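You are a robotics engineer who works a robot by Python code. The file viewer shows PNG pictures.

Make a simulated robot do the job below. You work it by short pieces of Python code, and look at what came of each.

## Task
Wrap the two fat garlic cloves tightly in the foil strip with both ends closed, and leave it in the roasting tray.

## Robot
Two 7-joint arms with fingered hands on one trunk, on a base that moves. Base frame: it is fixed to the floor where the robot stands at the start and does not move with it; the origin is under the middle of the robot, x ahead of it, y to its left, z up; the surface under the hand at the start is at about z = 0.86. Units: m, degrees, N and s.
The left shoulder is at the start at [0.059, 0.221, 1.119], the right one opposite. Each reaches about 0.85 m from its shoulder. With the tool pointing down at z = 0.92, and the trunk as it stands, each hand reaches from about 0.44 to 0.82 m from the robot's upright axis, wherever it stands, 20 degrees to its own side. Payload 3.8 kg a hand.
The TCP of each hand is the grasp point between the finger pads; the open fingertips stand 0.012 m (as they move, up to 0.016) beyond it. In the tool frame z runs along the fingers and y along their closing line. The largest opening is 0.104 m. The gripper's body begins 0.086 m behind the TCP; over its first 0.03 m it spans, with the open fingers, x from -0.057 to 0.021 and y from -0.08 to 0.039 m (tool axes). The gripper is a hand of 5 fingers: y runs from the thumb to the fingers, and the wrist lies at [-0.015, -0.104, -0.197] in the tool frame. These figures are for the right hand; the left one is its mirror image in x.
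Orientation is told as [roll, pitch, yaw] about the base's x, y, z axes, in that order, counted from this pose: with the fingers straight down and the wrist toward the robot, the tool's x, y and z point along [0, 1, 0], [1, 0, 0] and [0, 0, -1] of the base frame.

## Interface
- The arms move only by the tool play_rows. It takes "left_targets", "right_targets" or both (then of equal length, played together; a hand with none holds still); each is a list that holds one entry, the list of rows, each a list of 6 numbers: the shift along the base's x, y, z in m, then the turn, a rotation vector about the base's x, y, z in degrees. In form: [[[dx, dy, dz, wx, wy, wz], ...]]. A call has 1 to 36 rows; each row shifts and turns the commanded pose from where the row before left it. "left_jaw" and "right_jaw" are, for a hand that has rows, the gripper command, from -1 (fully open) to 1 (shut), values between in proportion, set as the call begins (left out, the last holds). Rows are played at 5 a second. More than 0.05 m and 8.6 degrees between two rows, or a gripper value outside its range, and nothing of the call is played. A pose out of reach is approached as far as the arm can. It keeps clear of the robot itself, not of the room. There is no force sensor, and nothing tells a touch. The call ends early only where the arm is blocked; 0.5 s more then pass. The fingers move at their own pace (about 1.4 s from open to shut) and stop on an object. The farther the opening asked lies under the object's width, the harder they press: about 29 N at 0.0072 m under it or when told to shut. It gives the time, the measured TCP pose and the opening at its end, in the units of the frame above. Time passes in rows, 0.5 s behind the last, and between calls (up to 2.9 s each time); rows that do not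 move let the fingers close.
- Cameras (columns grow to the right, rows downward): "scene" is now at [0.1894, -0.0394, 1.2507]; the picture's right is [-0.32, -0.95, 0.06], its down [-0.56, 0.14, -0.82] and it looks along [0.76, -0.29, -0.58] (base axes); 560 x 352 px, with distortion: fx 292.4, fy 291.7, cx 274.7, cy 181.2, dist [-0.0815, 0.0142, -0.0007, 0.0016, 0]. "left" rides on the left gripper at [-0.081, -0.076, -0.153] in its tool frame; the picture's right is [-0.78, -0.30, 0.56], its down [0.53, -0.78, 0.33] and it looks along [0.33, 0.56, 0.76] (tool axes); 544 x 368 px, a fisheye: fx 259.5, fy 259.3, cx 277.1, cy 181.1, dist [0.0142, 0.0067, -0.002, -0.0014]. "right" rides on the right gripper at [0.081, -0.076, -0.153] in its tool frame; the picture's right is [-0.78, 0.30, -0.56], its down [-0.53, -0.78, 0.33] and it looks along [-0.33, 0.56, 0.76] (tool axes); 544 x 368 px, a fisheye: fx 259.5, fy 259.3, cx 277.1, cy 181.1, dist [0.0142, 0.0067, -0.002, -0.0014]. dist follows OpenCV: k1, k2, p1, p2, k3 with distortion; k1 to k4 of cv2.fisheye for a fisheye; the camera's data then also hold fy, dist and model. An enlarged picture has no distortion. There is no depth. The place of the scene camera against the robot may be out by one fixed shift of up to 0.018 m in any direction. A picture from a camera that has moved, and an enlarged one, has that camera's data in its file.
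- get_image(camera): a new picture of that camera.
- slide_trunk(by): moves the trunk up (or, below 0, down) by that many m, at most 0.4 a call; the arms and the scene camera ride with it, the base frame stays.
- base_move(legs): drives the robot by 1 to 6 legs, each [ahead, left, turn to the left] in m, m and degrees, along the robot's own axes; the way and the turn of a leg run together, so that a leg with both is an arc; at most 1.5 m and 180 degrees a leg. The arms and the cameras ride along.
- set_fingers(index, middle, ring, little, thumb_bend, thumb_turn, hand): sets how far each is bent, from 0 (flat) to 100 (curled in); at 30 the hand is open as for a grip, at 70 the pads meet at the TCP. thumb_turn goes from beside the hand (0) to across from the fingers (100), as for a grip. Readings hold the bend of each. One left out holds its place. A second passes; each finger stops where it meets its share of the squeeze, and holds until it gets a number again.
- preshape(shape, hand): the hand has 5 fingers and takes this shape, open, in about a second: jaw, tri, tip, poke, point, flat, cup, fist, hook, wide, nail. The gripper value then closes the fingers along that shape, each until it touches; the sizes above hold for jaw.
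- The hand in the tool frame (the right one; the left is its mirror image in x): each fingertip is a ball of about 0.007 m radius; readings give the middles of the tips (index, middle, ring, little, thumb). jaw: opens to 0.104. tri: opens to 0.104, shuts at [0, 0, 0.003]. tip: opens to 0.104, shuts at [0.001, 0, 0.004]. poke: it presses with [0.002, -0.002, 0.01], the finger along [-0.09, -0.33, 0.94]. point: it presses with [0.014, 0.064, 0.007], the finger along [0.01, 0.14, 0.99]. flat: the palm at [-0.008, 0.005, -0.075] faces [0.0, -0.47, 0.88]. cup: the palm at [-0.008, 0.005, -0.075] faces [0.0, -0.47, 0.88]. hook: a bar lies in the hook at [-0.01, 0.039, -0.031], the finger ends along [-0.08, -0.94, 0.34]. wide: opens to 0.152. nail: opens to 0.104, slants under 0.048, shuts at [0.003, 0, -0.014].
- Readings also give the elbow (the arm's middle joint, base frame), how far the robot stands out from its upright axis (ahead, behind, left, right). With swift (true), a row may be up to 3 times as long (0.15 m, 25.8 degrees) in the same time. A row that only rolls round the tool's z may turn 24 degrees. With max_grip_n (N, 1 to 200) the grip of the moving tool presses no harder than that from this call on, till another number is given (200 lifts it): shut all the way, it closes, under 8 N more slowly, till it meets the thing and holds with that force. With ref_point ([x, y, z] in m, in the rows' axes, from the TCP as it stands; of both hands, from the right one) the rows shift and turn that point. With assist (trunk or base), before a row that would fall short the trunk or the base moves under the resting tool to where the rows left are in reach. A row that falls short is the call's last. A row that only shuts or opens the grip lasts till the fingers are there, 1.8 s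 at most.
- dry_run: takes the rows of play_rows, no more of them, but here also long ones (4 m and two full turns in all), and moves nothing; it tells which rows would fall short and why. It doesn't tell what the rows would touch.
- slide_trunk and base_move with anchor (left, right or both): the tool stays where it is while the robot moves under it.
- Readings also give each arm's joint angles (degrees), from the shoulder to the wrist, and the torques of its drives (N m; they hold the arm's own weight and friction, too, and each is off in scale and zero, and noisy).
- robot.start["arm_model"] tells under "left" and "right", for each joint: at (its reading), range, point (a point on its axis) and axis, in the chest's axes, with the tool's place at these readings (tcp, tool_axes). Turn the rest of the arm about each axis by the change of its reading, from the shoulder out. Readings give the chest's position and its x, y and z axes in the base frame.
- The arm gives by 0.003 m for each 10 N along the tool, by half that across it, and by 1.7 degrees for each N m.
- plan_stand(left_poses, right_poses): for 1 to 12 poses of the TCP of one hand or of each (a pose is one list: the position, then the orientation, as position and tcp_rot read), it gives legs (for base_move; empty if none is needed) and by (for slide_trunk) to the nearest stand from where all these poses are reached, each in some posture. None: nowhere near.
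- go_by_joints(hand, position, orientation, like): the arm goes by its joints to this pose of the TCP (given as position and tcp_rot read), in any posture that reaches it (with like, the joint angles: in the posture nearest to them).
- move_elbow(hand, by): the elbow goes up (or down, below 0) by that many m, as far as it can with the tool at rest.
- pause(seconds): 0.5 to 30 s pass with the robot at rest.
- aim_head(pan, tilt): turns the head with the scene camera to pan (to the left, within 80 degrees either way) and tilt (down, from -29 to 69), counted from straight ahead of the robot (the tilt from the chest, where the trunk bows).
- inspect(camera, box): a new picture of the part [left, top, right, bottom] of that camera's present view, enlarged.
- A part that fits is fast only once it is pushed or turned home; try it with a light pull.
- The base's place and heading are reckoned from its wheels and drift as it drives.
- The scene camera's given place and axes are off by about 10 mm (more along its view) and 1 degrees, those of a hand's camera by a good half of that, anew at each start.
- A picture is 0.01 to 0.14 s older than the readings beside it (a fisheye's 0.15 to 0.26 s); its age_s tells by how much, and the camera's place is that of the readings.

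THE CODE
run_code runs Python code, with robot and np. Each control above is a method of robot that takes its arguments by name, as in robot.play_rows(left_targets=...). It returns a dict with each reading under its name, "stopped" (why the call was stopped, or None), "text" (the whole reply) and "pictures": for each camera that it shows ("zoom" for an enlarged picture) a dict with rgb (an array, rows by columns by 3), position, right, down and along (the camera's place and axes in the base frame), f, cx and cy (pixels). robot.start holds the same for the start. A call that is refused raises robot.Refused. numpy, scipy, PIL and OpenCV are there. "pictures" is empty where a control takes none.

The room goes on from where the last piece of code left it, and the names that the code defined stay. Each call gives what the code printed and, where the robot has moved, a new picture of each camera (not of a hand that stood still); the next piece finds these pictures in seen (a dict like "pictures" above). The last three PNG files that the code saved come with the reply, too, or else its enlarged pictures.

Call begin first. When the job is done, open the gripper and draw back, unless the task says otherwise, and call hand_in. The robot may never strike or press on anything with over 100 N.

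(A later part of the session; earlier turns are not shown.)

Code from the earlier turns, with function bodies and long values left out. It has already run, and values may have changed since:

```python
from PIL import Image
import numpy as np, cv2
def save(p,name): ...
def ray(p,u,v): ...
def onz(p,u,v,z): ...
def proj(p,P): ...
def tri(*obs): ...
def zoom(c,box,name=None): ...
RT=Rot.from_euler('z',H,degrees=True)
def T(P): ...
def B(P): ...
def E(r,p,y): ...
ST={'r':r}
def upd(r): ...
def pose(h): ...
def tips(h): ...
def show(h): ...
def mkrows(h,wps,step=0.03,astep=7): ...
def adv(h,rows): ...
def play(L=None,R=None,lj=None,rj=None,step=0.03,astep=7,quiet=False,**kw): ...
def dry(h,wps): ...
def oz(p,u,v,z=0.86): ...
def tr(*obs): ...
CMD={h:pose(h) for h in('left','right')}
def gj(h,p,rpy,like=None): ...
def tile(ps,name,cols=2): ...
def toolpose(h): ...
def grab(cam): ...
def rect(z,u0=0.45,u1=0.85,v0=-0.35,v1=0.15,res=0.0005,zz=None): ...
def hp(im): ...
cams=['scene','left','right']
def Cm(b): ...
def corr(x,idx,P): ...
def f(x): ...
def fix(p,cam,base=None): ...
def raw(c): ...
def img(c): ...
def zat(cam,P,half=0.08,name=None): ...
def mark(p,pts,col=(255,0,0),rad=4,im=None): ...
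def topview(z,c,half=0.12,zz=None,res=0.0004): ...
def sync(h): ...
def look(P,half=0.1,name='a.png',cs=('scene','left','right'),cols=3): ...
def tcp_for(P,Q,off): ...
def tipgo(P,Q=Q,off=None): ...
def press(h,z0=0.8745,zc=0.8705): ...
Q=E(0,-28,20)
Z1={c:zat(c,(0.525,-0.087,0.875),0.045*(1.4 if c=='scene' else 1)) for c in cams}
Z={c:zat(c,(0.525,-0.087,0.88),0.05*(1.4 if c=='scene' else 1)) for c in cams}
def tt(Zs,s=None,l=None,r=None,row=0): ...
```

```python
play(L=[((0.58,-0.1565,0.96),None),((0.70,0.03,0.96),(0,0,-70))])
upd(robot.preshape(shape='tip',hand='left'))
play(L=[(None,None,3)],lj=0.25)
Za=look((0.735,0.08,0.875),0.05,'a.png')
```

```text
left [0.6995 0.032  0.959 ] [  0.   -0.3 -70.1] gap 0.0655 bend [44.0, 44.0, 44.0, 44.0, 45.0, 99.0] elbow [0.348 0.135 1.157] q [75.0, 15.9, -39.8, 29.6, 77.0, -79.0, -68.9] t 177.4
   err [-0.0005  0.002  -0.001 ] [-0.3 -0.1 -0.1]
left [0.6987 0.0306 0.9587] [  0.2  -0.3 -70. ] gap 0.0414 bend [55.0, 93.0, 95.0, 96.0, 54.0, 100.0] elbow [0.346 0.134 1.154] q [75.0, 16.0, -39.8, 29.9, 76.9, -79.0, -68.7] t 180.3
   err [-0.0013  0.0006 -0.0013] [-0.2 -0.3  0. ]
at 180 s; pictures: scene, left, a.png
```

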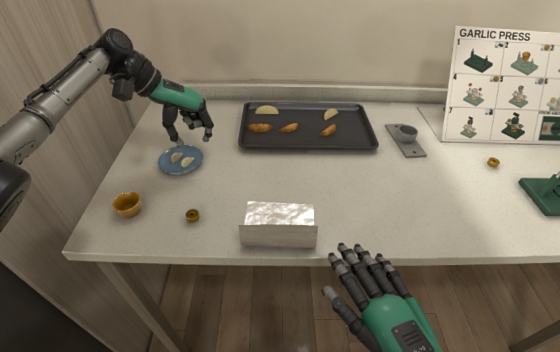

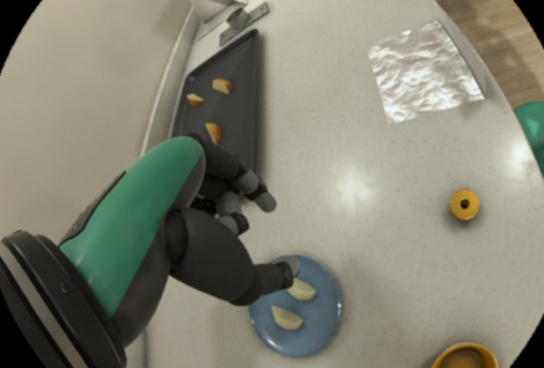

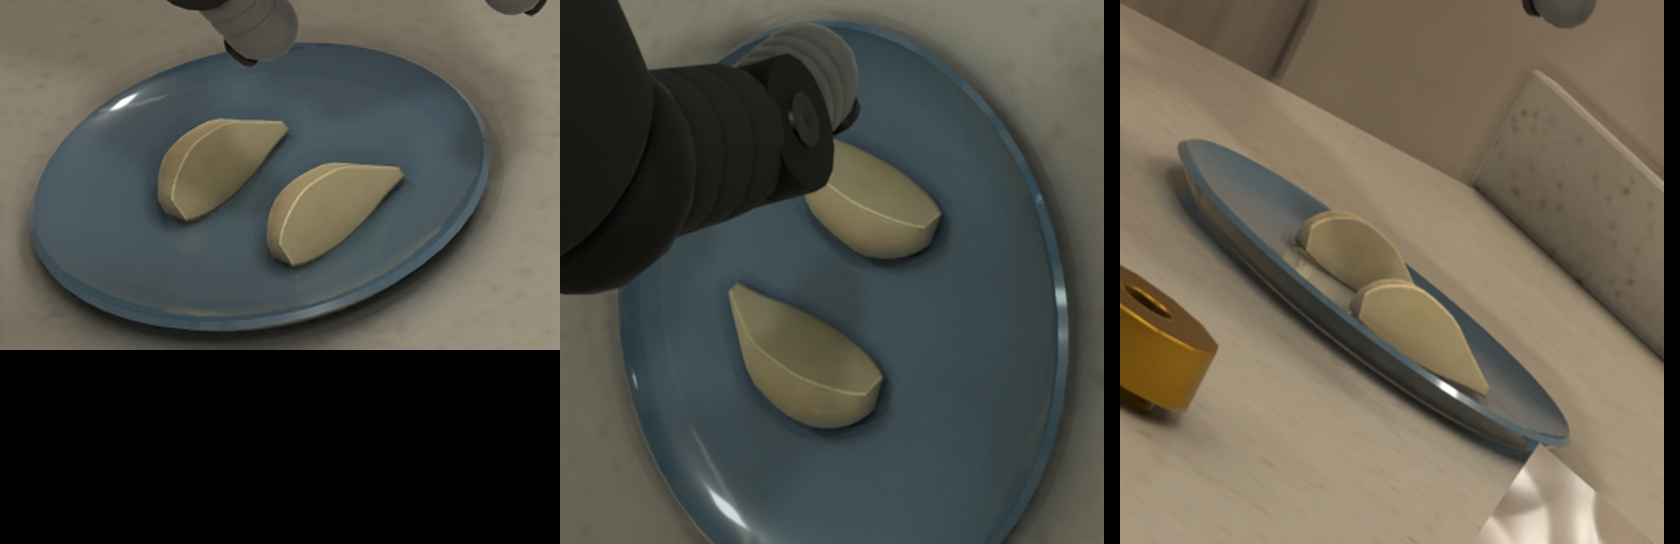

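```python
print('c1 tip',tt(Za,(286,128),(736,287)))
print('c1 root low',tt(Za,(187,221),(883,377)),'root up',tt(Za,(172,201),(868,393)))
print('c2 tip',tt(Za,(402,174),None,(1485,388)))
print('c2 root low',tt(Za,(295,265),(941,214)),'root up',tt(Za,(279,243),(925,227)))
print('c2 ridge',tt(Za,(305,180),None,(1395,284)))
print('c1 ridge',tt(Za,(197,137),(800,381),(1340,214)))
Image.fromarray(np.hstack([topview(Za['scene'],(0.735,0.075),0.05,0.868,0.0002),topview(Za['left'],(0.735,0.075),0.05,0.868,0.0002)])).save('a.png')
```

```text
c1 tip (array([0.7635, 0.0886, 0.8684]), [0.0004, 0.0004])
c1 root low (array([0.7275, 0.1042, 0.8678]), [0.0004, 0.0004]) root up (array([0.7275, 0.1063, 0.8742]), [0.0003, 0.0003])
c2 tip (array([0.7448, 0.055 , 0.8694]), [0.0009, 0.0009])
c2 root low (array([0.7121, 0.0739, 0.8675]), [0.0006, 0.0006]) root up (array([0.7125, 0.0763, 0.8743]), [0.0005, 0.0005])
c2 ridge (array([0.729 , 0.0766, 0.8779]), [0.0041, 0.0041])
c1 ridge (array([0.7402, 0.1051, 0.88  ]), [0.0045, 0.0008, 0.0044])
at 180 s; pictures: a.png
```

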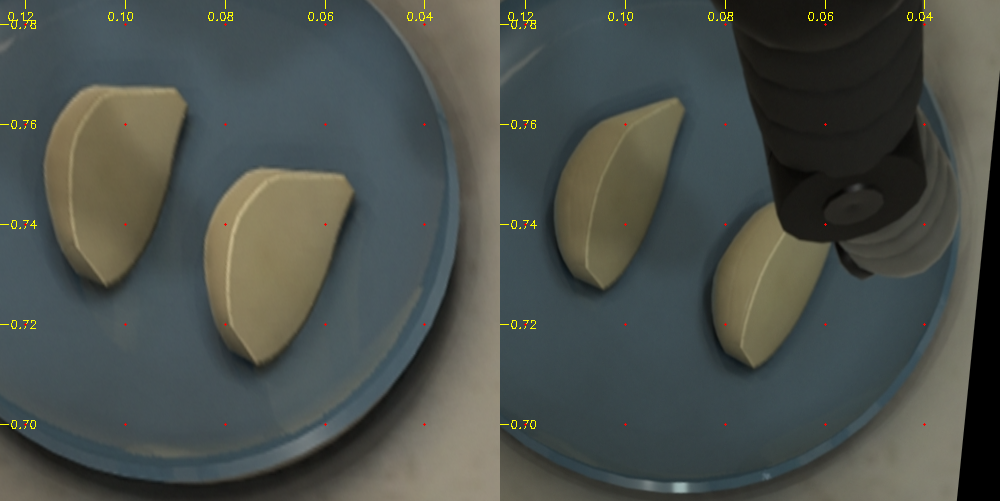

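```python
dry('left',[((0.727,0.072,0.92),(0,0,-120)),((0.727,0.072,0.879),(0,0,-120))])
def bp(p,rpy): return [float(x) for x in B(p)]+[float(x) for x in (RT*E(*rpy)).as_euler('xyz',degrees=True)]
print(robot.plan_stand(left_poses=[bp((0.727,0.072,0.879),(0,0,-120)),bp((0.743,0.103,0.879),(0,0,-114)),bp((0.53,-0.16,0.875),(0,0,-90))])['text'])
```

```text
left hand would fall short: row 1, 2, 3 (row 1: the arm is stretched; short by 0.027 m and 22.0 degrees; no clear posture reaches the last pose from here; it does with the base 0.1 m ahead and 0.0 to the left and the trunk moved by -0.15; with assist the robot looks for a place from which the rows are in reach)
left fingertips at the last pose, as now bent (base frame): [[0.678, -0.223, 0.877], [0.708, -0.212, 0.927], [0.72, -0.223, 0.935], [0.728, -0.231, 0.941], [0.721, -0.191, 0.877]]
legs: [[0.225, 0.0, 0.0]]
by: -0.1
at 180 s; pictures: scene
```

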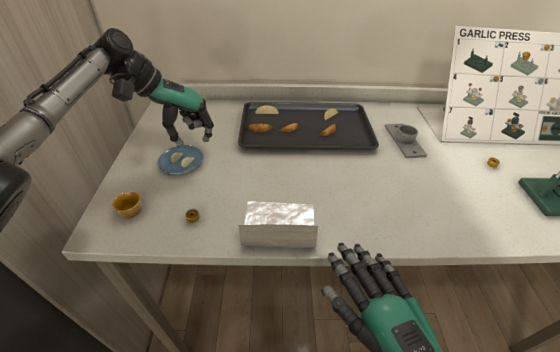

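```python
c2=np.array([0.7303,0.0725])
dry('left',[((0.70,0.05,0.95),(0,0,0)),((*c2,0.92),(0,0,60)),((*c2,0.877),(0,0,60))])
play(L=[((0.70,0.05,0.95),(0,0,0)),((*c2,0.92),(0,0,60))],lj=0.54)
play(L=[((*c2,0.897),None,3),(None,None,2)])
print(tips('left')[[0,4]])
Z=look((0.735,0.08,0.88),0.05,'a.png')
```

```text
every row is in reach
left fingertips at the last pose, as now bent (base frame): [[0.724, -0.193, 0.875], [0.694, -0.204, 0.925], [0.682, -0.193, 0.933], [0.674, -0.185, 0.939], [0.681, -0.225, 0.875]]
left [0.7294 0.0736 0.9203] [ 0.1 -0.2 60.1] gap 0.0218 bend [60.0, 93.0, 95.0, 96.0, 61.0, 100.0] elbow [0.346 0.083 1.135] q [71.6, 5.6, -49.1, 34.1, 9.8, -84.5, 81.0] t 184.6
   err [-0.0009  0.0011  0.0003] [ 0.2 -0.   0.1]
left [0.7293 0.0743 0.8984] [ 0.4 -0.2 60. ] gap 0.0218 bend [60.0, 93.0, 95.0, 96.0, 61.0, 100.0] elbow [0.348 0.071 1.131] q [70.9, 4.1, -49.3, 30.2, 9.0, -81.0, 81.9] t 185.6
   err [-0.001   0.0018  0.0014] [0.4 0.2 0. ]
[[0.7381 0.0901 0.8948]
 [0.7197 0.0573 0.8955]]
at 186 s; pictures: scene, left, a.png
```

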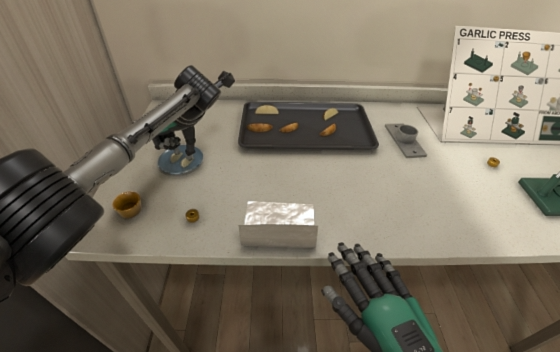

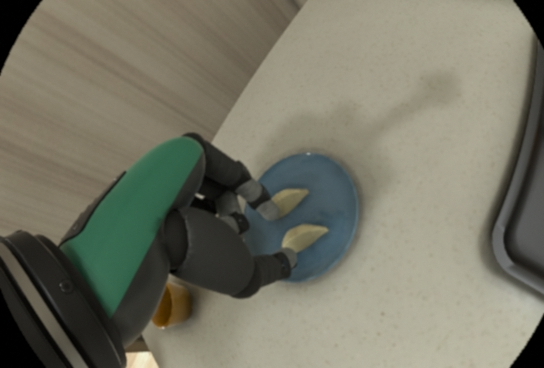

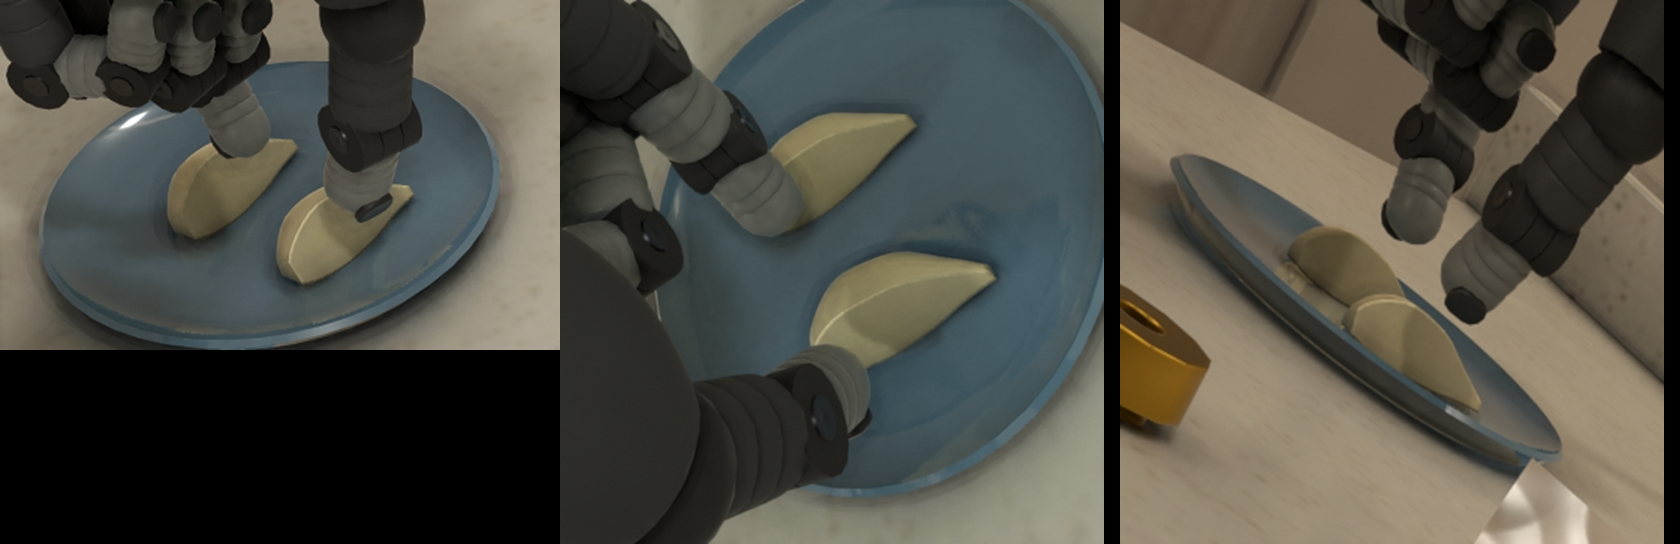

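```python
play(L=[((0.7308,0.0712,0.8768),None,5),(None,None,1)])
print(tips('left')[[0,4]])
play(L=[(None,None,5)],lj=1,max_grip_n=6)
print(tips('left')[[0,4]])
play(L=[((0.7308,0.0712,0.905),None,5)])
Z=look((0.735,0.08,0.89),0.05,'a.png')
```

```text
left [0.7318 0.0725 0.8794] [ 0.3  0.  60. ] gap 0.0218 bend [60.0, 93.0, 95.0, 96.0, 61.0, 100.0] elbow [0.347 0.05  1.139] q [72.7, 0.0, -49.5, 19.9, 8.5, -75.0, 82.1] t 186.9
   err [0.001  0.0013 0.0026] [ 0.2  0.3 -0. ]
[[0.7407 0.0883 0.8757]
 [0.7222 0.0555 0.8766]]
left [0.7303 0.0723 0.8772] [ 0.3 -0.2 59.9] gap 0.0075 bend [68.0, 99.0, 100.0, 100.0, 66.0, 100.0] elbow [0.347 0.053 1.138] q [72.3, 0.3, -49.5, 20.8, 8.5, -75.4, 82.3] t 188.8
   err [-0.0005  0.0011  0.0004] [ 0.3  0.2 -0.1]
[[0.7368 0.0796 0.8736]
 [0.7237 0.0617 0.8736]]
left [0.7312 0.0731 0.9049] [ 0.4  0.  60. ] gap 0.0066 bend [68.0, 100.0, 100.0, 100.0, 66.0, 100.0] elbow [0.347 0.069 1.135] q [71.6, 3.7, -48.7, 29.7, 8.7, -81.5, 81.3] t 190.3
   err [ 0.0004  0.0019 -0.0001] [ 0.2  0.3 -0. ]
at 190 s; pictures: scene, left, a.png
```

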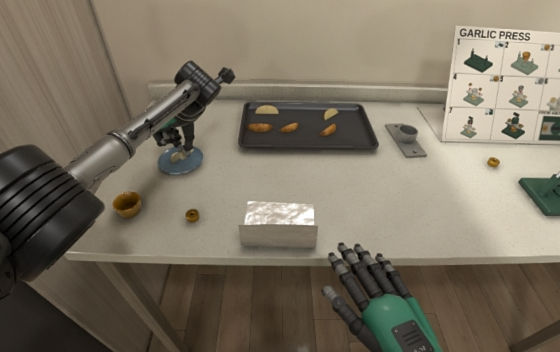

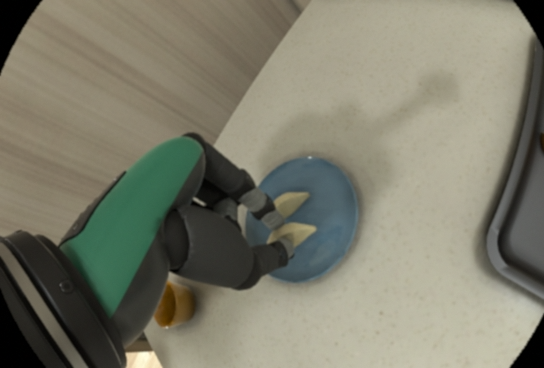

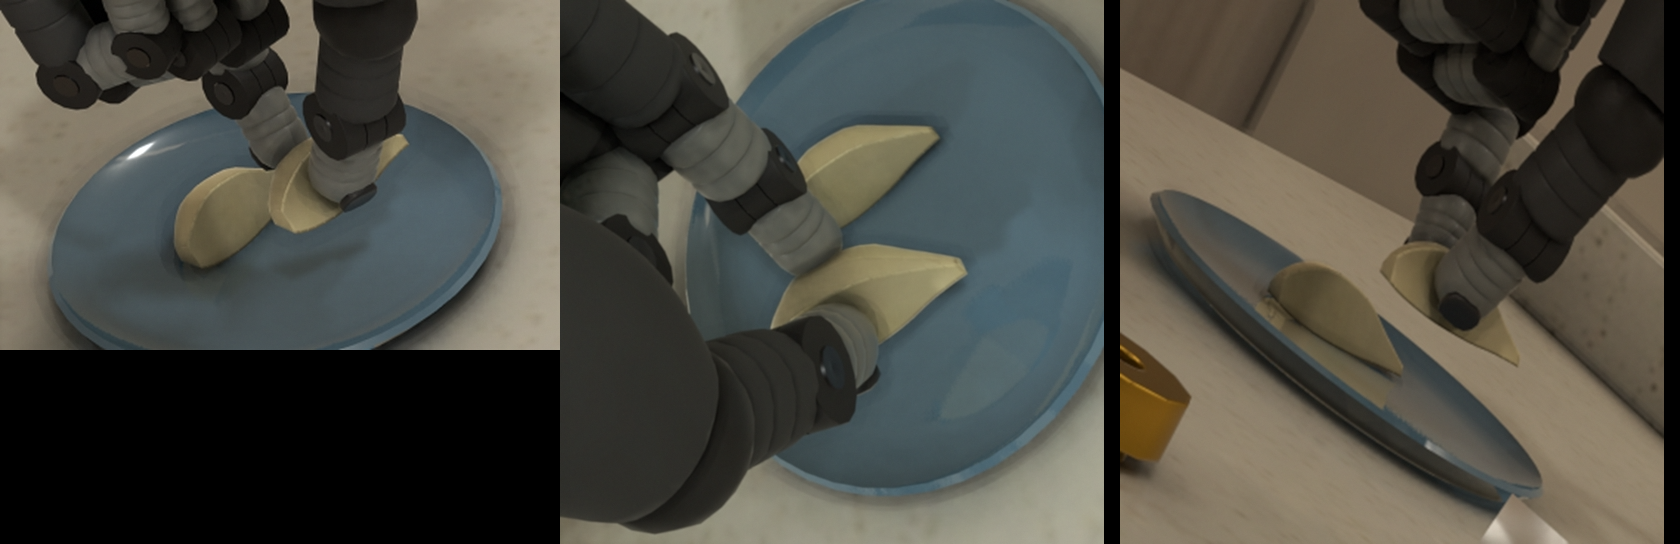

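```python
play(L=[((0.7308,0.0712,0.888),None,3)],quiet=True)
for i in range(3):
    r=upd(robot.pause(seconds=1.5)); print(r['left_finger_gap'],r['left_fingertips'][0],r['left_fingertips'][4])
Z=look((0.73,0.075,0.885),0.04,'a.png')
```

```text
0.0 [-0.0021, 0.0029, 0.0036] [-0.0001, -0.0067, 0.0035]
0.0 [-0.0021, 0.0029, 0.0036] [-0.0001, -0.0067, 0.0035]
0.0 [-0.0018, 0.002, 0.0038] [0.0007, -0.0089, 0.0048]
at 196 s; pictures: scene, left, a.png
```

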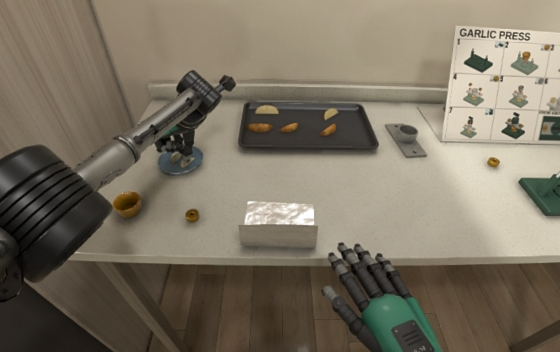

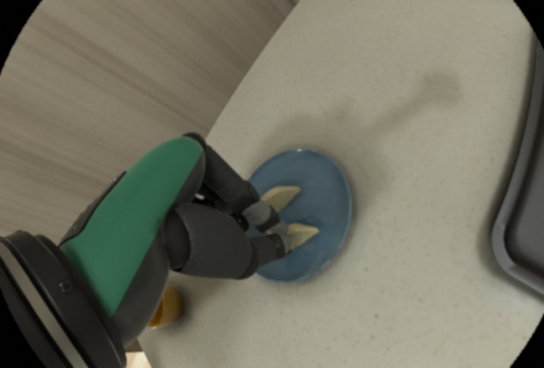

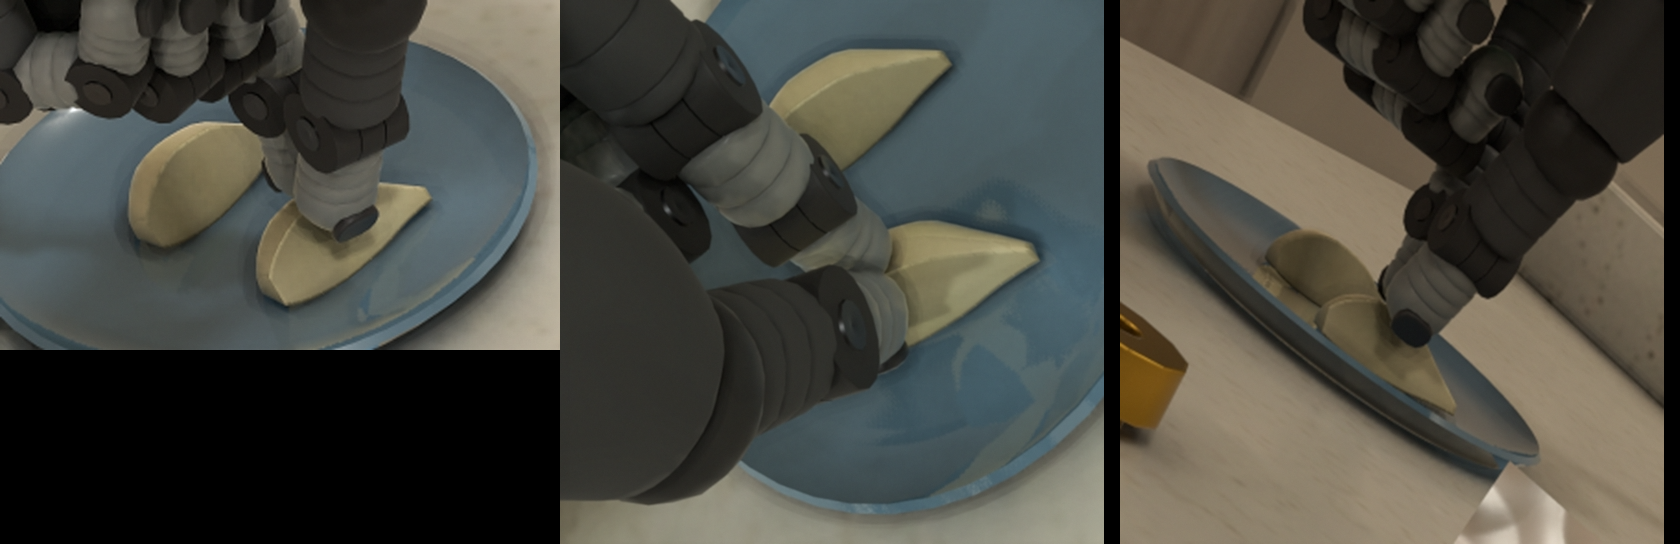

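```python
play(L=[((0.7308,0.0712,0.90),None,2),((0.715,0.075,0.935),None)],lj=0.5)
Za=look((0.735,0.08,0.875),0.05,'a.png')
Image.fromarray(np.hstack([topview(Za['scene'],(0.735,0.075),0.055,0.868,0.0002),topview(Za['left'],(0.735,0.075),0.055,0.868,0.0002)])).save('b.png')
```

```text
left [0.7125 0.0771 0.9365] [ 0.3 -0.2 59.9] gap 0.0262 bend [60.0, 93.0, 95.0, 96.0, 61.0, 100.0] elbow [0.341 0.111 1.119] q [68.6, 11.7, -50.2, 48.0, 11.9, -91.6, 82.1] t 199.5
   err [-0.0025  0.0021  0.0015] [ 0.3  0.2 -0.1]
at 199 s; pictures: scene, left, a.png, b.png
```

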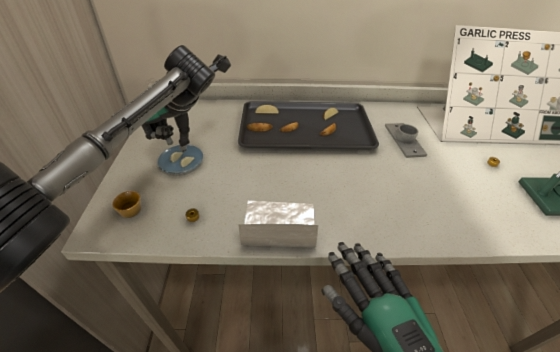

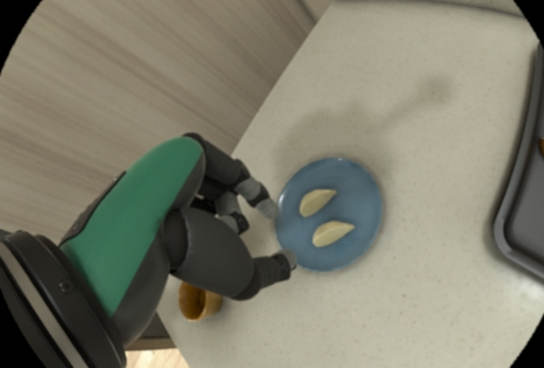

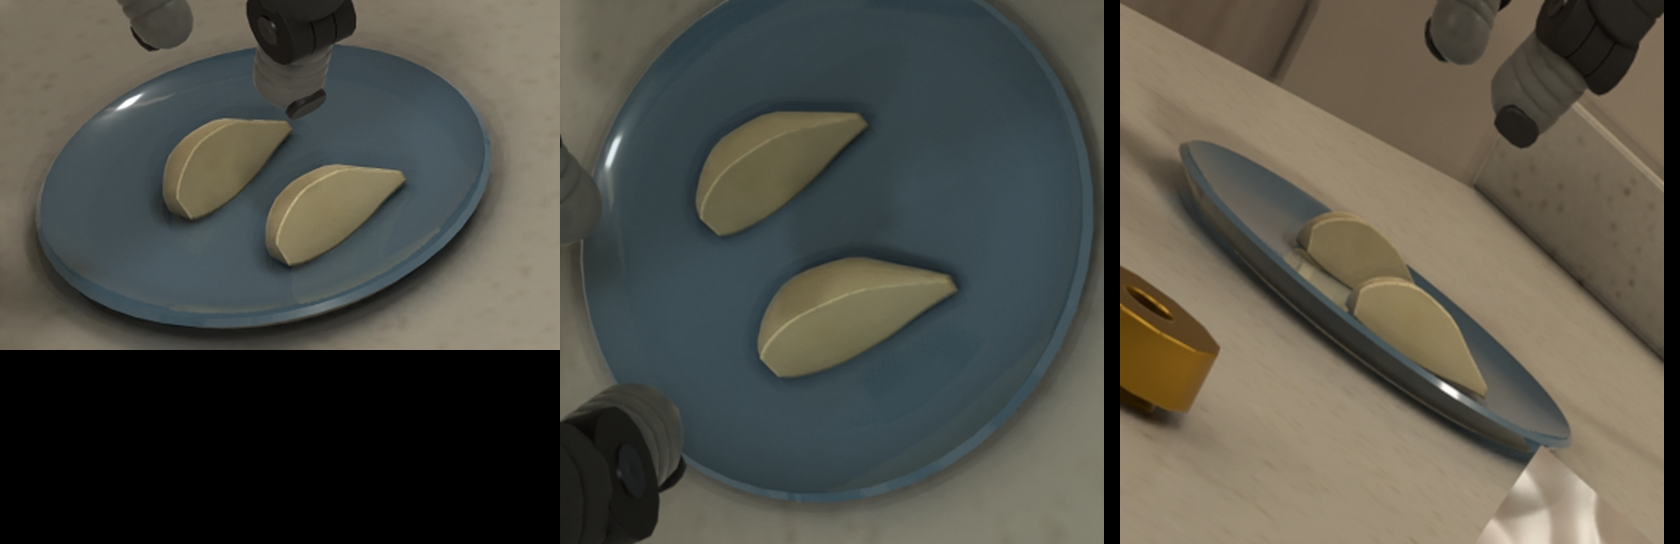

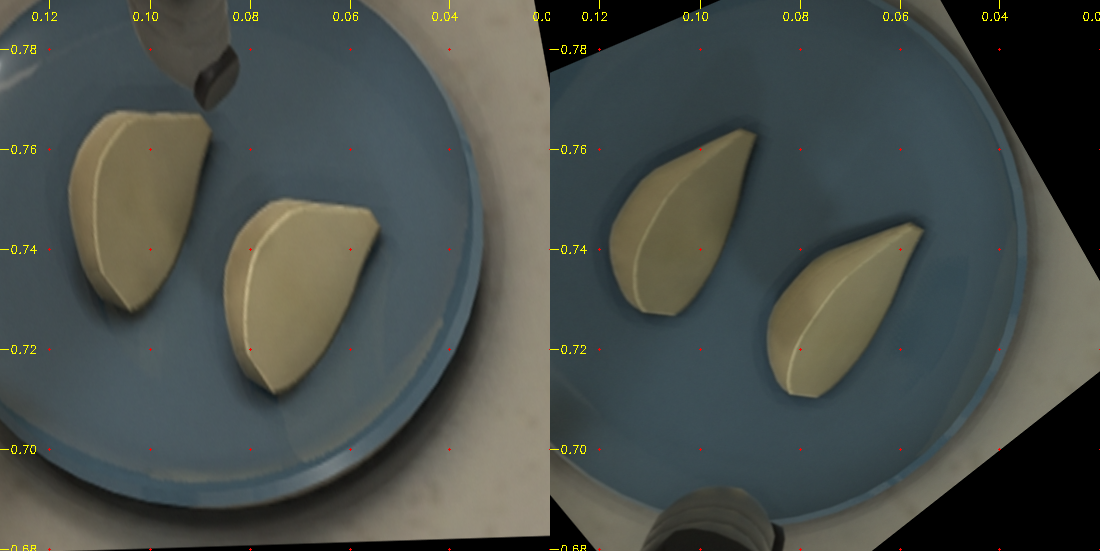

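```python
c2=np.array([0.7268,0.0725])
play(L=[((*c2,0.90),(0,0,58))],lj=0.54,quiet=True)
play(L=[((*c2,0.879),None,5),(None,None,2)])
for z in (0.877,0.8755,0.874):
    r=play(L=[((*c2,z),None),(None,None,2)],quiet=True)
    e=pose('left')[0]-CMD['left'][0]
    print(z,e,tips('left')[[0,4],2],r['left_joint torques'])
    if e[2]>0.0018: break
play(L=[(None,None,5)],lj=1,max_grip_n=2)
print(tips('left')[[0,4]])
play(L=[((*c2,0.881),None,3)])
for i in range(4):
    r=upd(robot.pause(seconds=1.5)); print(r['left_finger_gap'],r['left_fingertips'][0],r['left_fingertips'][4])
Z=look((0.73,0.075,0.88),0.04,'a.png')
```

```text
left [0.7279 0.0742 0.8788] [ 0.1 -0.2 58.2] gap 0.0239 bend [60.0, 93.0, 95.0, 96.0, 60.0, 100.0] elbow [0.341 0.078 1.122] q [69.0, 5.4, -51.0, 31.8, 10.2, -79.0, 81.9] t 202.0
   err [ 0.0011  0.0017 -0.0002] [ 0.2 -0.   0.2]
0.877 [ 0.0004  0.0019 -0.0006] [0.8724 0.8734] [18.86, 0.91, 1.84, 4.76, -0.74, 0.08, 0.01]
0.8755 [-0.0007  0.0026  0.0006] [0.8721 0.8731] [18.55, 0.42, 2.02, 4.18, -0.62, 0.2, -0.05]
0.874 [-0.0005  0.0026  0.002 ] [0.872 0.873] [16.93, 0.62, 1.75, 4.38, -0.44, 0.13, -0.03]
left [0.7264 0.0751 0.8762] [-0.  -0.2 58.2] gap 0.0083 bend [66.0, 95.0, 97.0, 98.0, 66.0, 100.0] elbow [0.345 0.075 1.12 ] q [69.0, 5.0, -51.0, 30.9, 10.0, -78.3, 82.1] t 205.5
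   err [-0.0004  0.0026  0.0022] [ 0.2 -0.1  0.2]
[[0.7333 0.0838 0.8724]
 [0.7197 0.0628 0.8728]]
left [0.7273 0.0746 0.8813] [ 0.1 -0.2 58.2] gap 0.0067 bend [69.0, 95.0, 97.0, 98.0, 67.0, 100.0] elbow [0.344 0.078 1.121] q [69.1, 5.4, -50.8, 32.0, 10.1, -79.3, 81.8] t 206.6
   err [0.0005 0.0021 0.0003] [ 0.2 -0.   0.2]
0.0051 [-0.0016, 0.0074, 0.0047] [0.0004, -0.0096, 0.0027]
0.0051 [-0.0016, 0.0074, 0.0047] [0.0004, -0.0096, 0.0027]
0.0051 [-0.0016, 0.0074, 0.0047] [0.0004, -0.0096, 0.0027]
0.0051 [-0.0016, 0.0074, 0.0047] [0.0004, -0.0096, 0.0027]
at 213 s; pictures: scene, left, a.png
```

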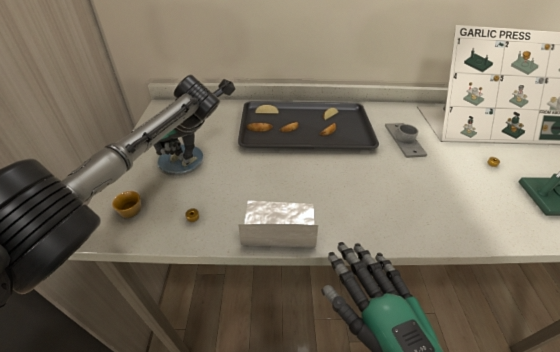

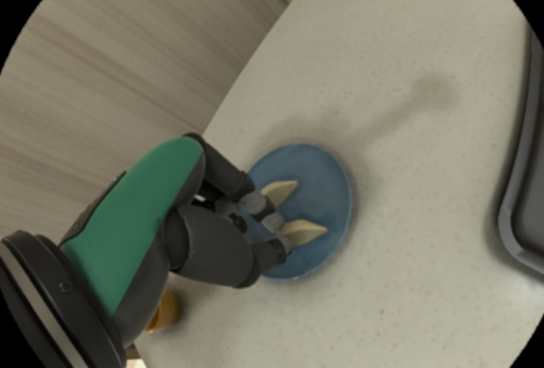

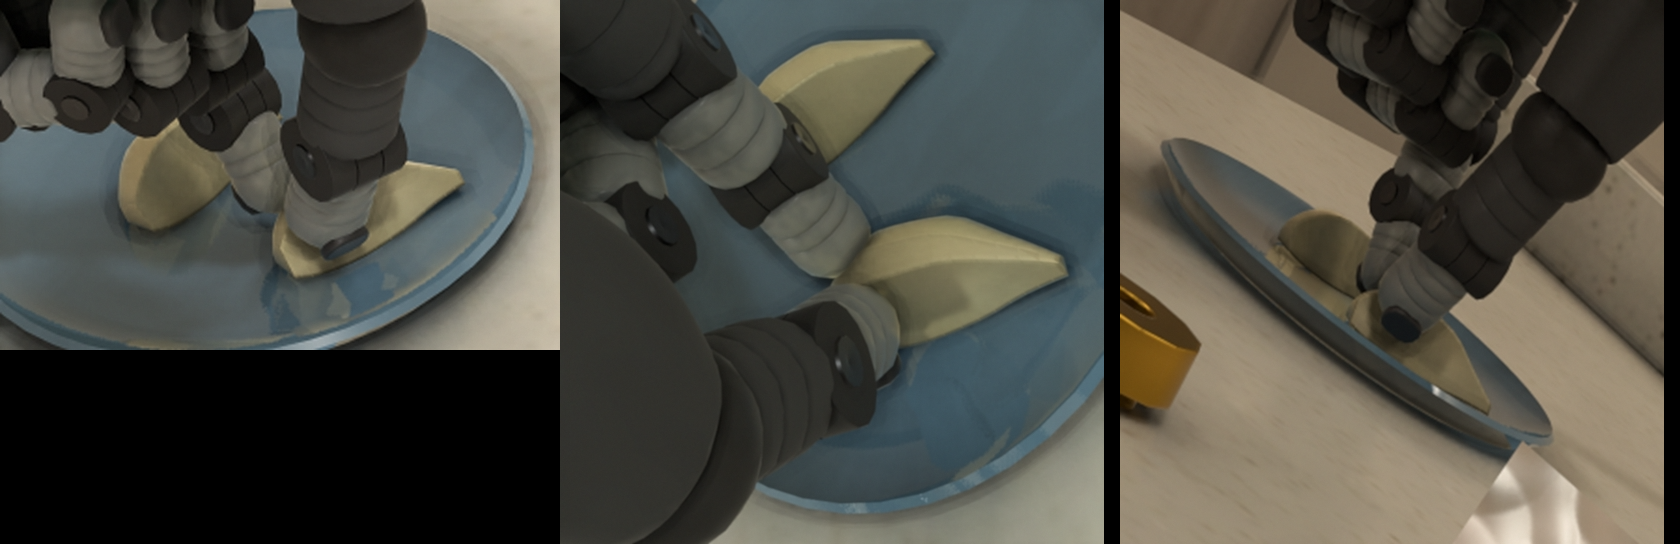

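```python
play(L=[(None,None,2)],lj=0.55,quiet=True)
play(L=[((*c2,0.90),None,2),((0.715,0.075,0.94),None)],quiet=True)
Za=look((0.735,0.08,0.875),0.05,'a.png')
Image.fromarray(np.hstack([topview(Za['scene'],(0.735,0.075),0.055,0.867,0.0002),topview(Za['left'],(0.735,0.075),0.055,0.867,0.0002)])).save('b.png')
upd(robot.preshape(shape='nail',hand='left'))
ps=[]
for j in (0.3,0.46,0.7):
    play(L=[(None,None,3)],lj=j,max_grip_n=200,quiet=True); print(j,ST['r']['left_finger_gap'],ST['r']['left_fingertips'][0],ST['r']['left_fingertips'][4])
    ps.append(zat('right',pose('left')[0]+[0,0,0.02],0.06))
tile(ps,'c.png',3)
```

```text
0.3 0.0357 [-0.0017, 0.0255, -0.0144] [-0.0026, -0.0256, -0.0157]
0.46 0.0277 [-0.0022, 0.0207, -0.014] [-0.003, -0.0226, -0.0153]
0.7 0.0157 [-0.0027, 0.0157, -0.014] [-0.0021, -0.0148, -0.0143]
at 221 s; pictures: scene, left, a.png, b.png, c.png
```

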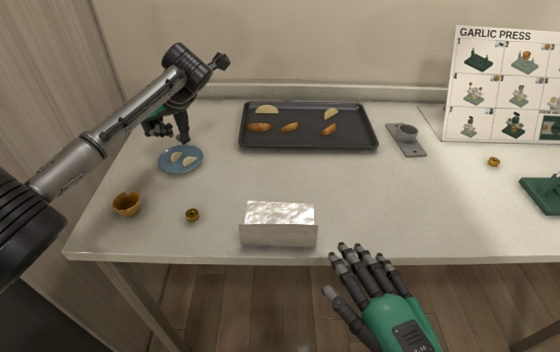

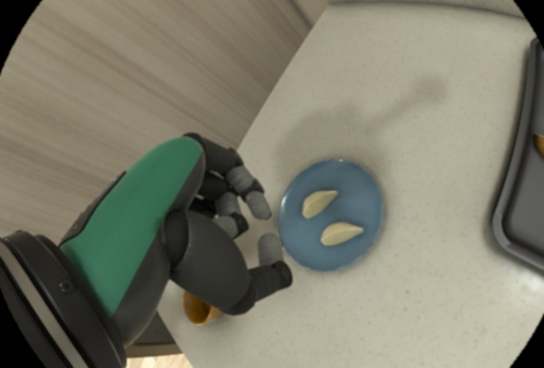

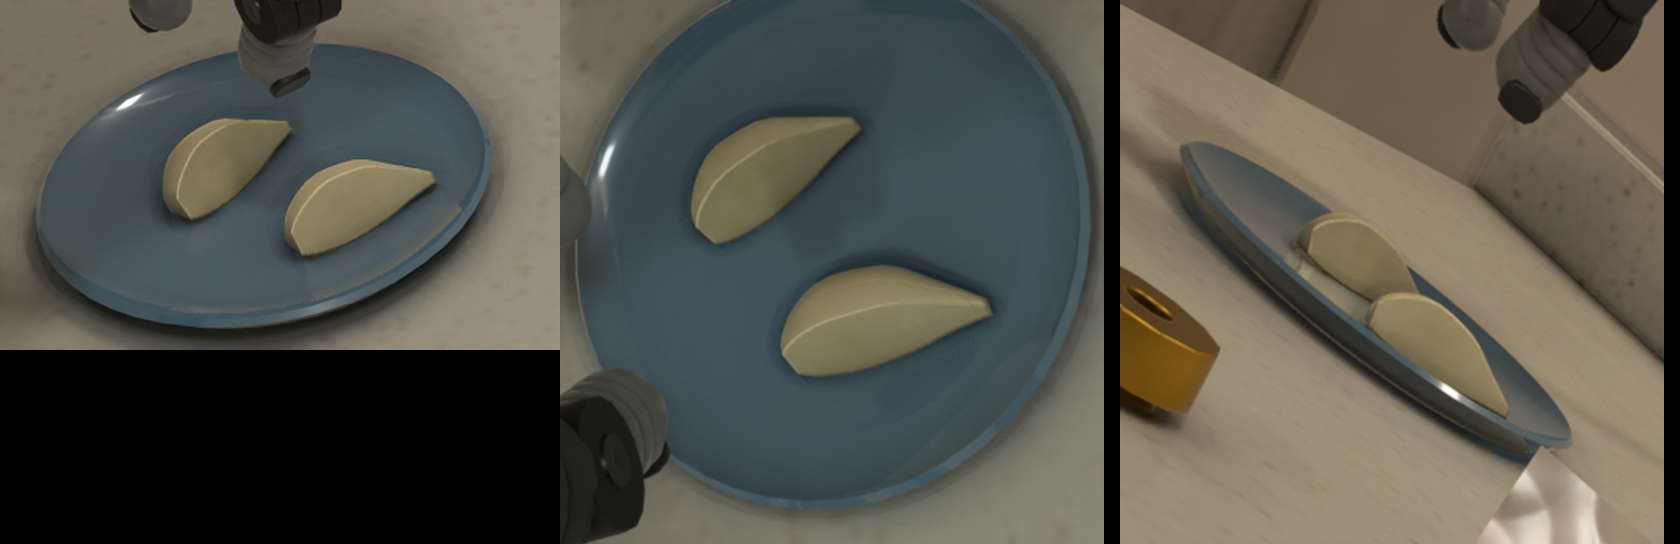

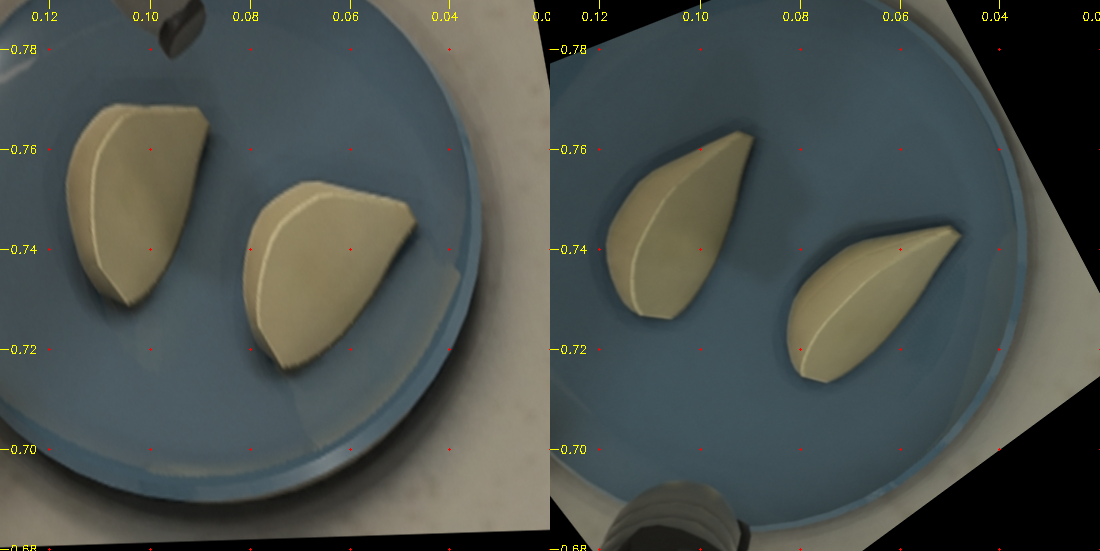

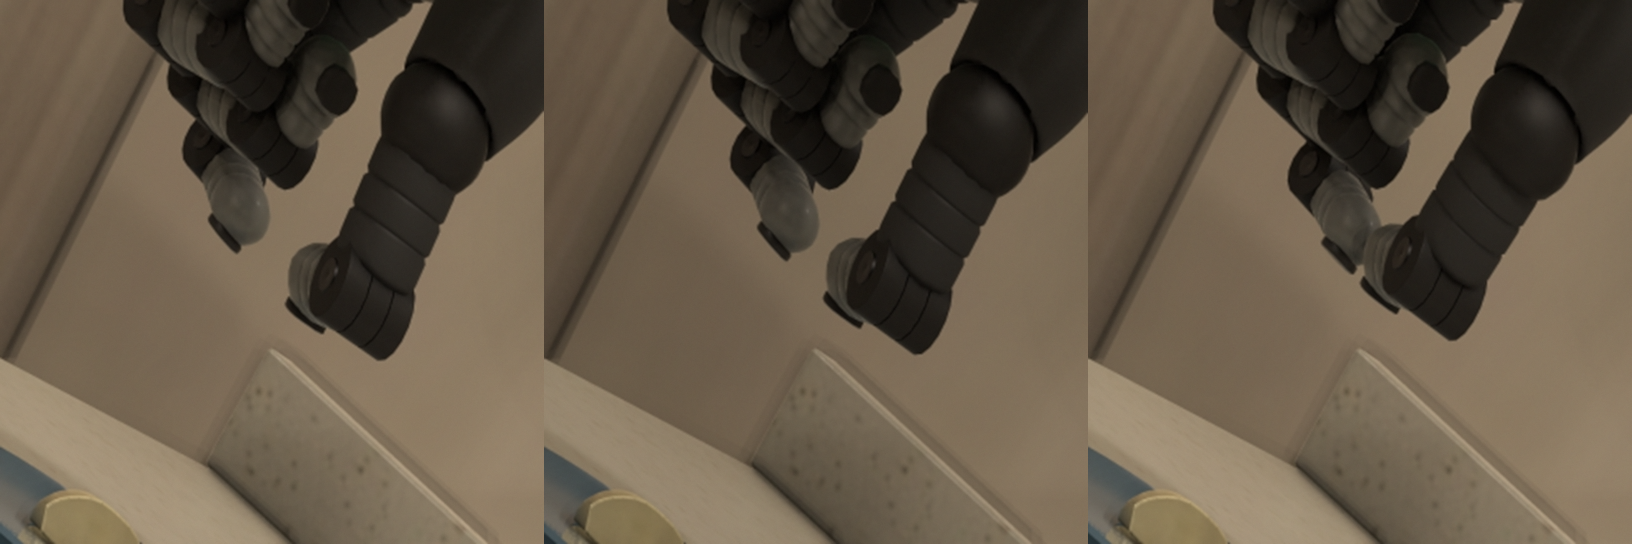

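```python
upd(robot.preshape(shape='tip',hand='left'))
play(L=[((0.768,0.0875,0.91),(0,0,66))],lj=0.85)
dry('left',[((0.768,0.0875,0.878),None)])
```

```text
left [0.7404 0.0827 0.9257] [ 0.1  0.2 62.3] gap 0.0447 bend [55.0, 93.0, 95.0, 96.0, 50.0, 100.0] elbow [0.357 0.048 1.166] q [78.3, -0.6, -48.4, 16.7, 9.7, -77.8, 80.1] t 222.5
   err [-0.0276 -0.0048  0.0157] [-0.1  0.2 -3.7]
left hand would fall short: row 1 (row 1: the arm is stretched; short by 0.02 m and 0.0 degrees; the last pose is in reach with the trunk moved by -0.15 m; with assist the robot looks for a place from which the rows are in reach)
left fingertips at the last pose, as now bent (base frame): [[0.736, -0.188, 0.89], [0.708, -0.2, 0.941], [0.695, -0.19, 0.949], [0.687, -0.181, 0.956], [0.695, -0.222, 0.891]]
at 223 s; pictures: scene, left
```

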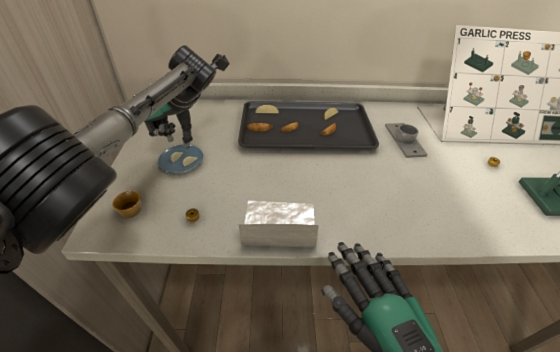

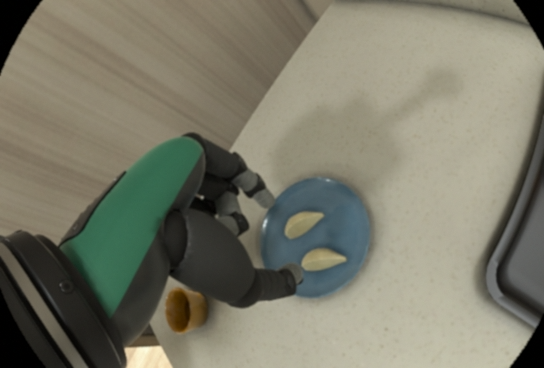

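```python
print([l for l in ST['r']['text'].split('\n') if not l.startswith(('left_','right_'))])
sync('left')
play(L=[((0.66,0.07,0.95),(0,0,60))])
r=upd(robot.base_move(legs=[[0.07,0,0]])); print(r['robot x, y, heading'])
upd(robot.pause(seconds=0.5)); CMD={h:pose(h) for h in('left','right')}; show('left');show('right')
Za=look((0.735,0.08,0.875),0.05,'a.png')
Image.fromarray(np.hstack([topview(Za['scene'],(0.735,0.075),0.055,0.867,0.0002),topview(Za['left'],(0.735,0.075),0.055,0.867,0.0002)])).save('b.png')
```

```text
['time_s: 222.5', 'left hand out of reach, approached as far as the arm can: row 2 (row 2: the arm is stretched; short by 0.011 m and 1.0 degrees)', "left joints allow a turn about the tool's z of: [100.0, 0.0]", 'trunk travel left (down, up): [-0.3, 0.156]', 'robot x, y, heading: [-0.021, -0.1565, -21.8]', 'stands out: [0.738, 0.367, 0.361, 0.56]', 'chest position: [-0.028, -0.1496, 1.2285]', 'chest axes: [[0.9258, -0.3722, -0.0663], [0.373, 0.9278, -0.0005], [0.0617, -0.0242, 0.9978]]', 'head pan, tilt: [0.1, 39.9]']
sync left [-0.0286 -0.0045  0.0143]
left [0.6638 0.0678 0.9504] [-0.  -0.5 59.7] gap 0.0073 bend [66.0, 93.0, 95.0, 96.0, 67.0, 100.0] elbow [0.315 0.15  1.089] q [61.3, 19.8, -49.0, 71.1, 12.5, -103.3, 85.4] t 225.3
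   err [ 0.0038 -0.0022  0.0004] [ 0.4 -0.3 -0.3]
[0.0443, -0.1798, -22.0]
left [0.7353 0.0695 0.9495] [ 0.2 -0.2 59.7] gap 0.0073 bend [66.0, 93.0, 95.0, 96.0, 67.0, 100.0] elbow [0.389 0.151 1.09 ] q [61.3, 19.8, -49.0, 71.0, 12.5, -103.3, 85.3] t 226.9
right [ 0.4335 -0.2715  0.8806] [  0.4 -28.4  20.1] gap 0.0959 bend [0.0, 0.0, 0.0, 0.0, 70.0, 0.0] elbow [ 0.225 -0.643  1.149] q [56.9, 73.8, -114.9, 143.9, -42.3, -59.5, 102.0] t 226.9
at 227 s; pictures: scene, right, left, a.png, b.png
```

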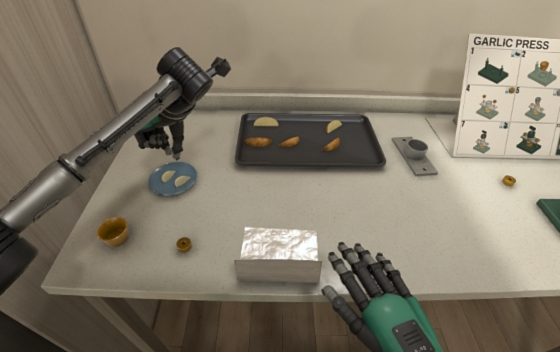

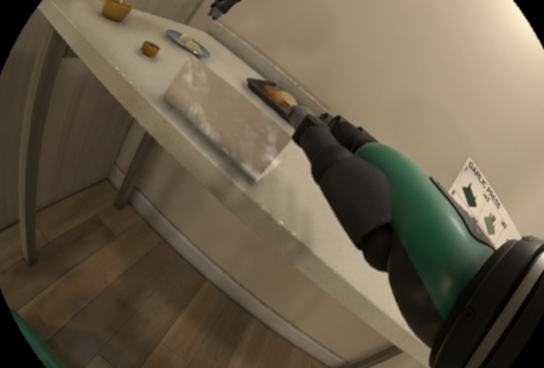

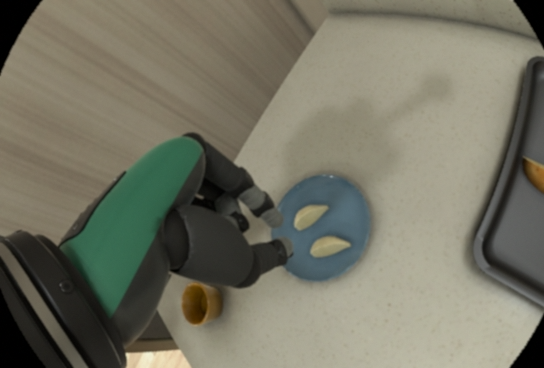

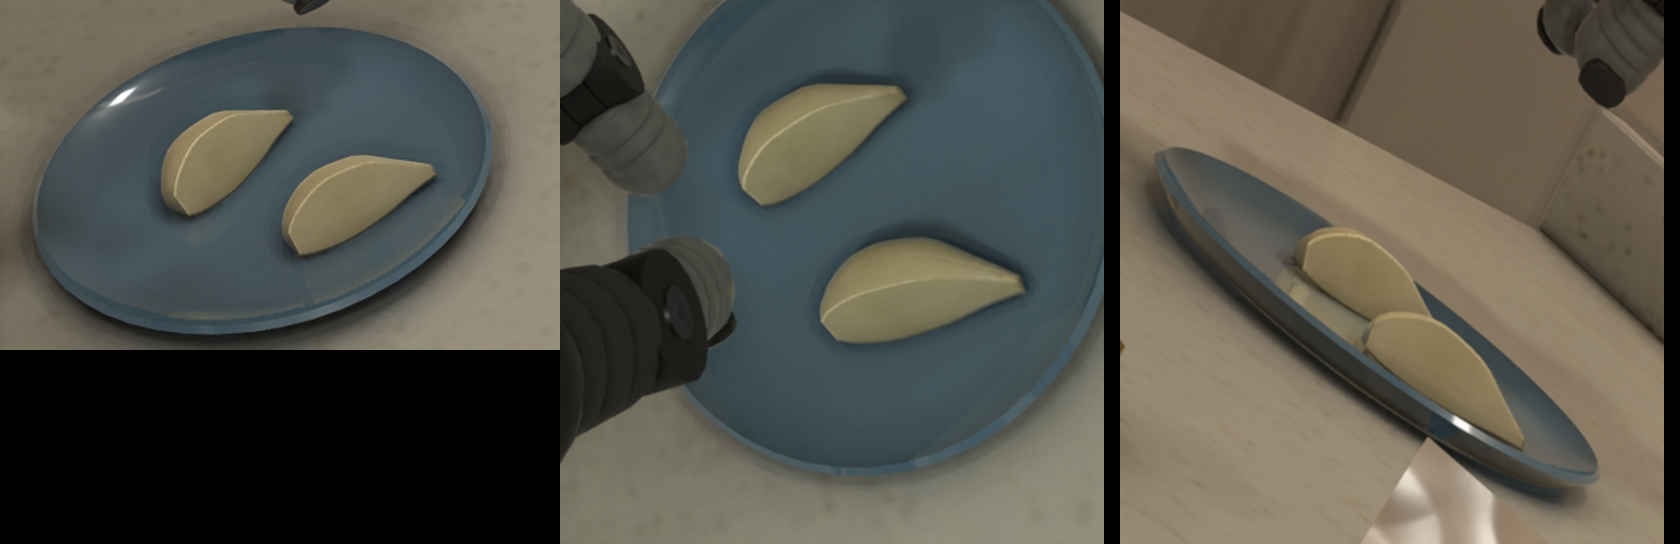

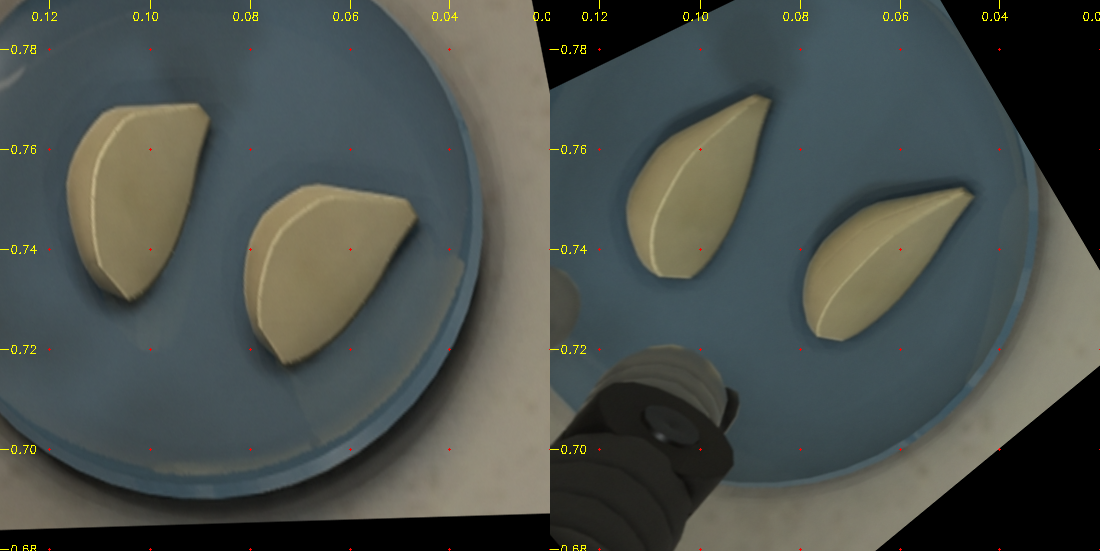

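```python
def upd(r):
    if 'left_position' in r: ST['r']=r
    r['_bad']=[l for l in r['text'].split('\n') if any(w in l for w in('short','out of reach','blocked','stopped','bump'))]
    if r['_bad']: print('!!',r['_bad']); r['stopped']=r.get('stopped') or 'short'
    elif r.get('stopped'): print('STOPPED',r['stopped'])
    return r
play(R=[((0.50,-0.30,0.92),(0,-25,20)),((0.58,-0.42,0.97),(0,-15,20))])
play(L=[((0.745,0.085,0.925),(0,0,66)),(None,None,3)])
Za=look((0.735,0.08,0.875),0.05,'a.png')
Image.fromarray(np.hstack([topview(Za['scene'],(0.735,0.075),0.055,0.867,0.0002),topview(Za['left'],(0.735,0.075),0.055,0.867,0.0002)])).save('b.png')
```

```text
right [ 0.5789 -0.4219  0.9726] [ -0.1 -15.1  19.7] gap 0.0959 bend [0.0, 0.0, 0.0, 0.0, 70.0, 0.0] elbow [ 0.174 -0.663  1.218] q [80.8, 90.1, -94.0, 127.1, 48.4, -29.6, 39.6] t 229.2
   err [-0.0011 -0.0019  0.0026] [-0.1 -0.1 -0.3]
left [0.7435 0.0862 0.9267] [ 0.1 -0.2 65.9] gap 0.0073 bend [66.0, 93.0, 95.0, 96.0, 67.0, 100.0] elbow [0.397 0.14  1.09 ] q [61.6, 17.3, -48.5, 62.7, 10.7, -101.0, 89.1] t 230.2
   err [-0.0015  0.0012  0.0017] [ 0.2  0.  -0.1]
at 230 s; pictures: scene, right, left, a.png, b.png
```

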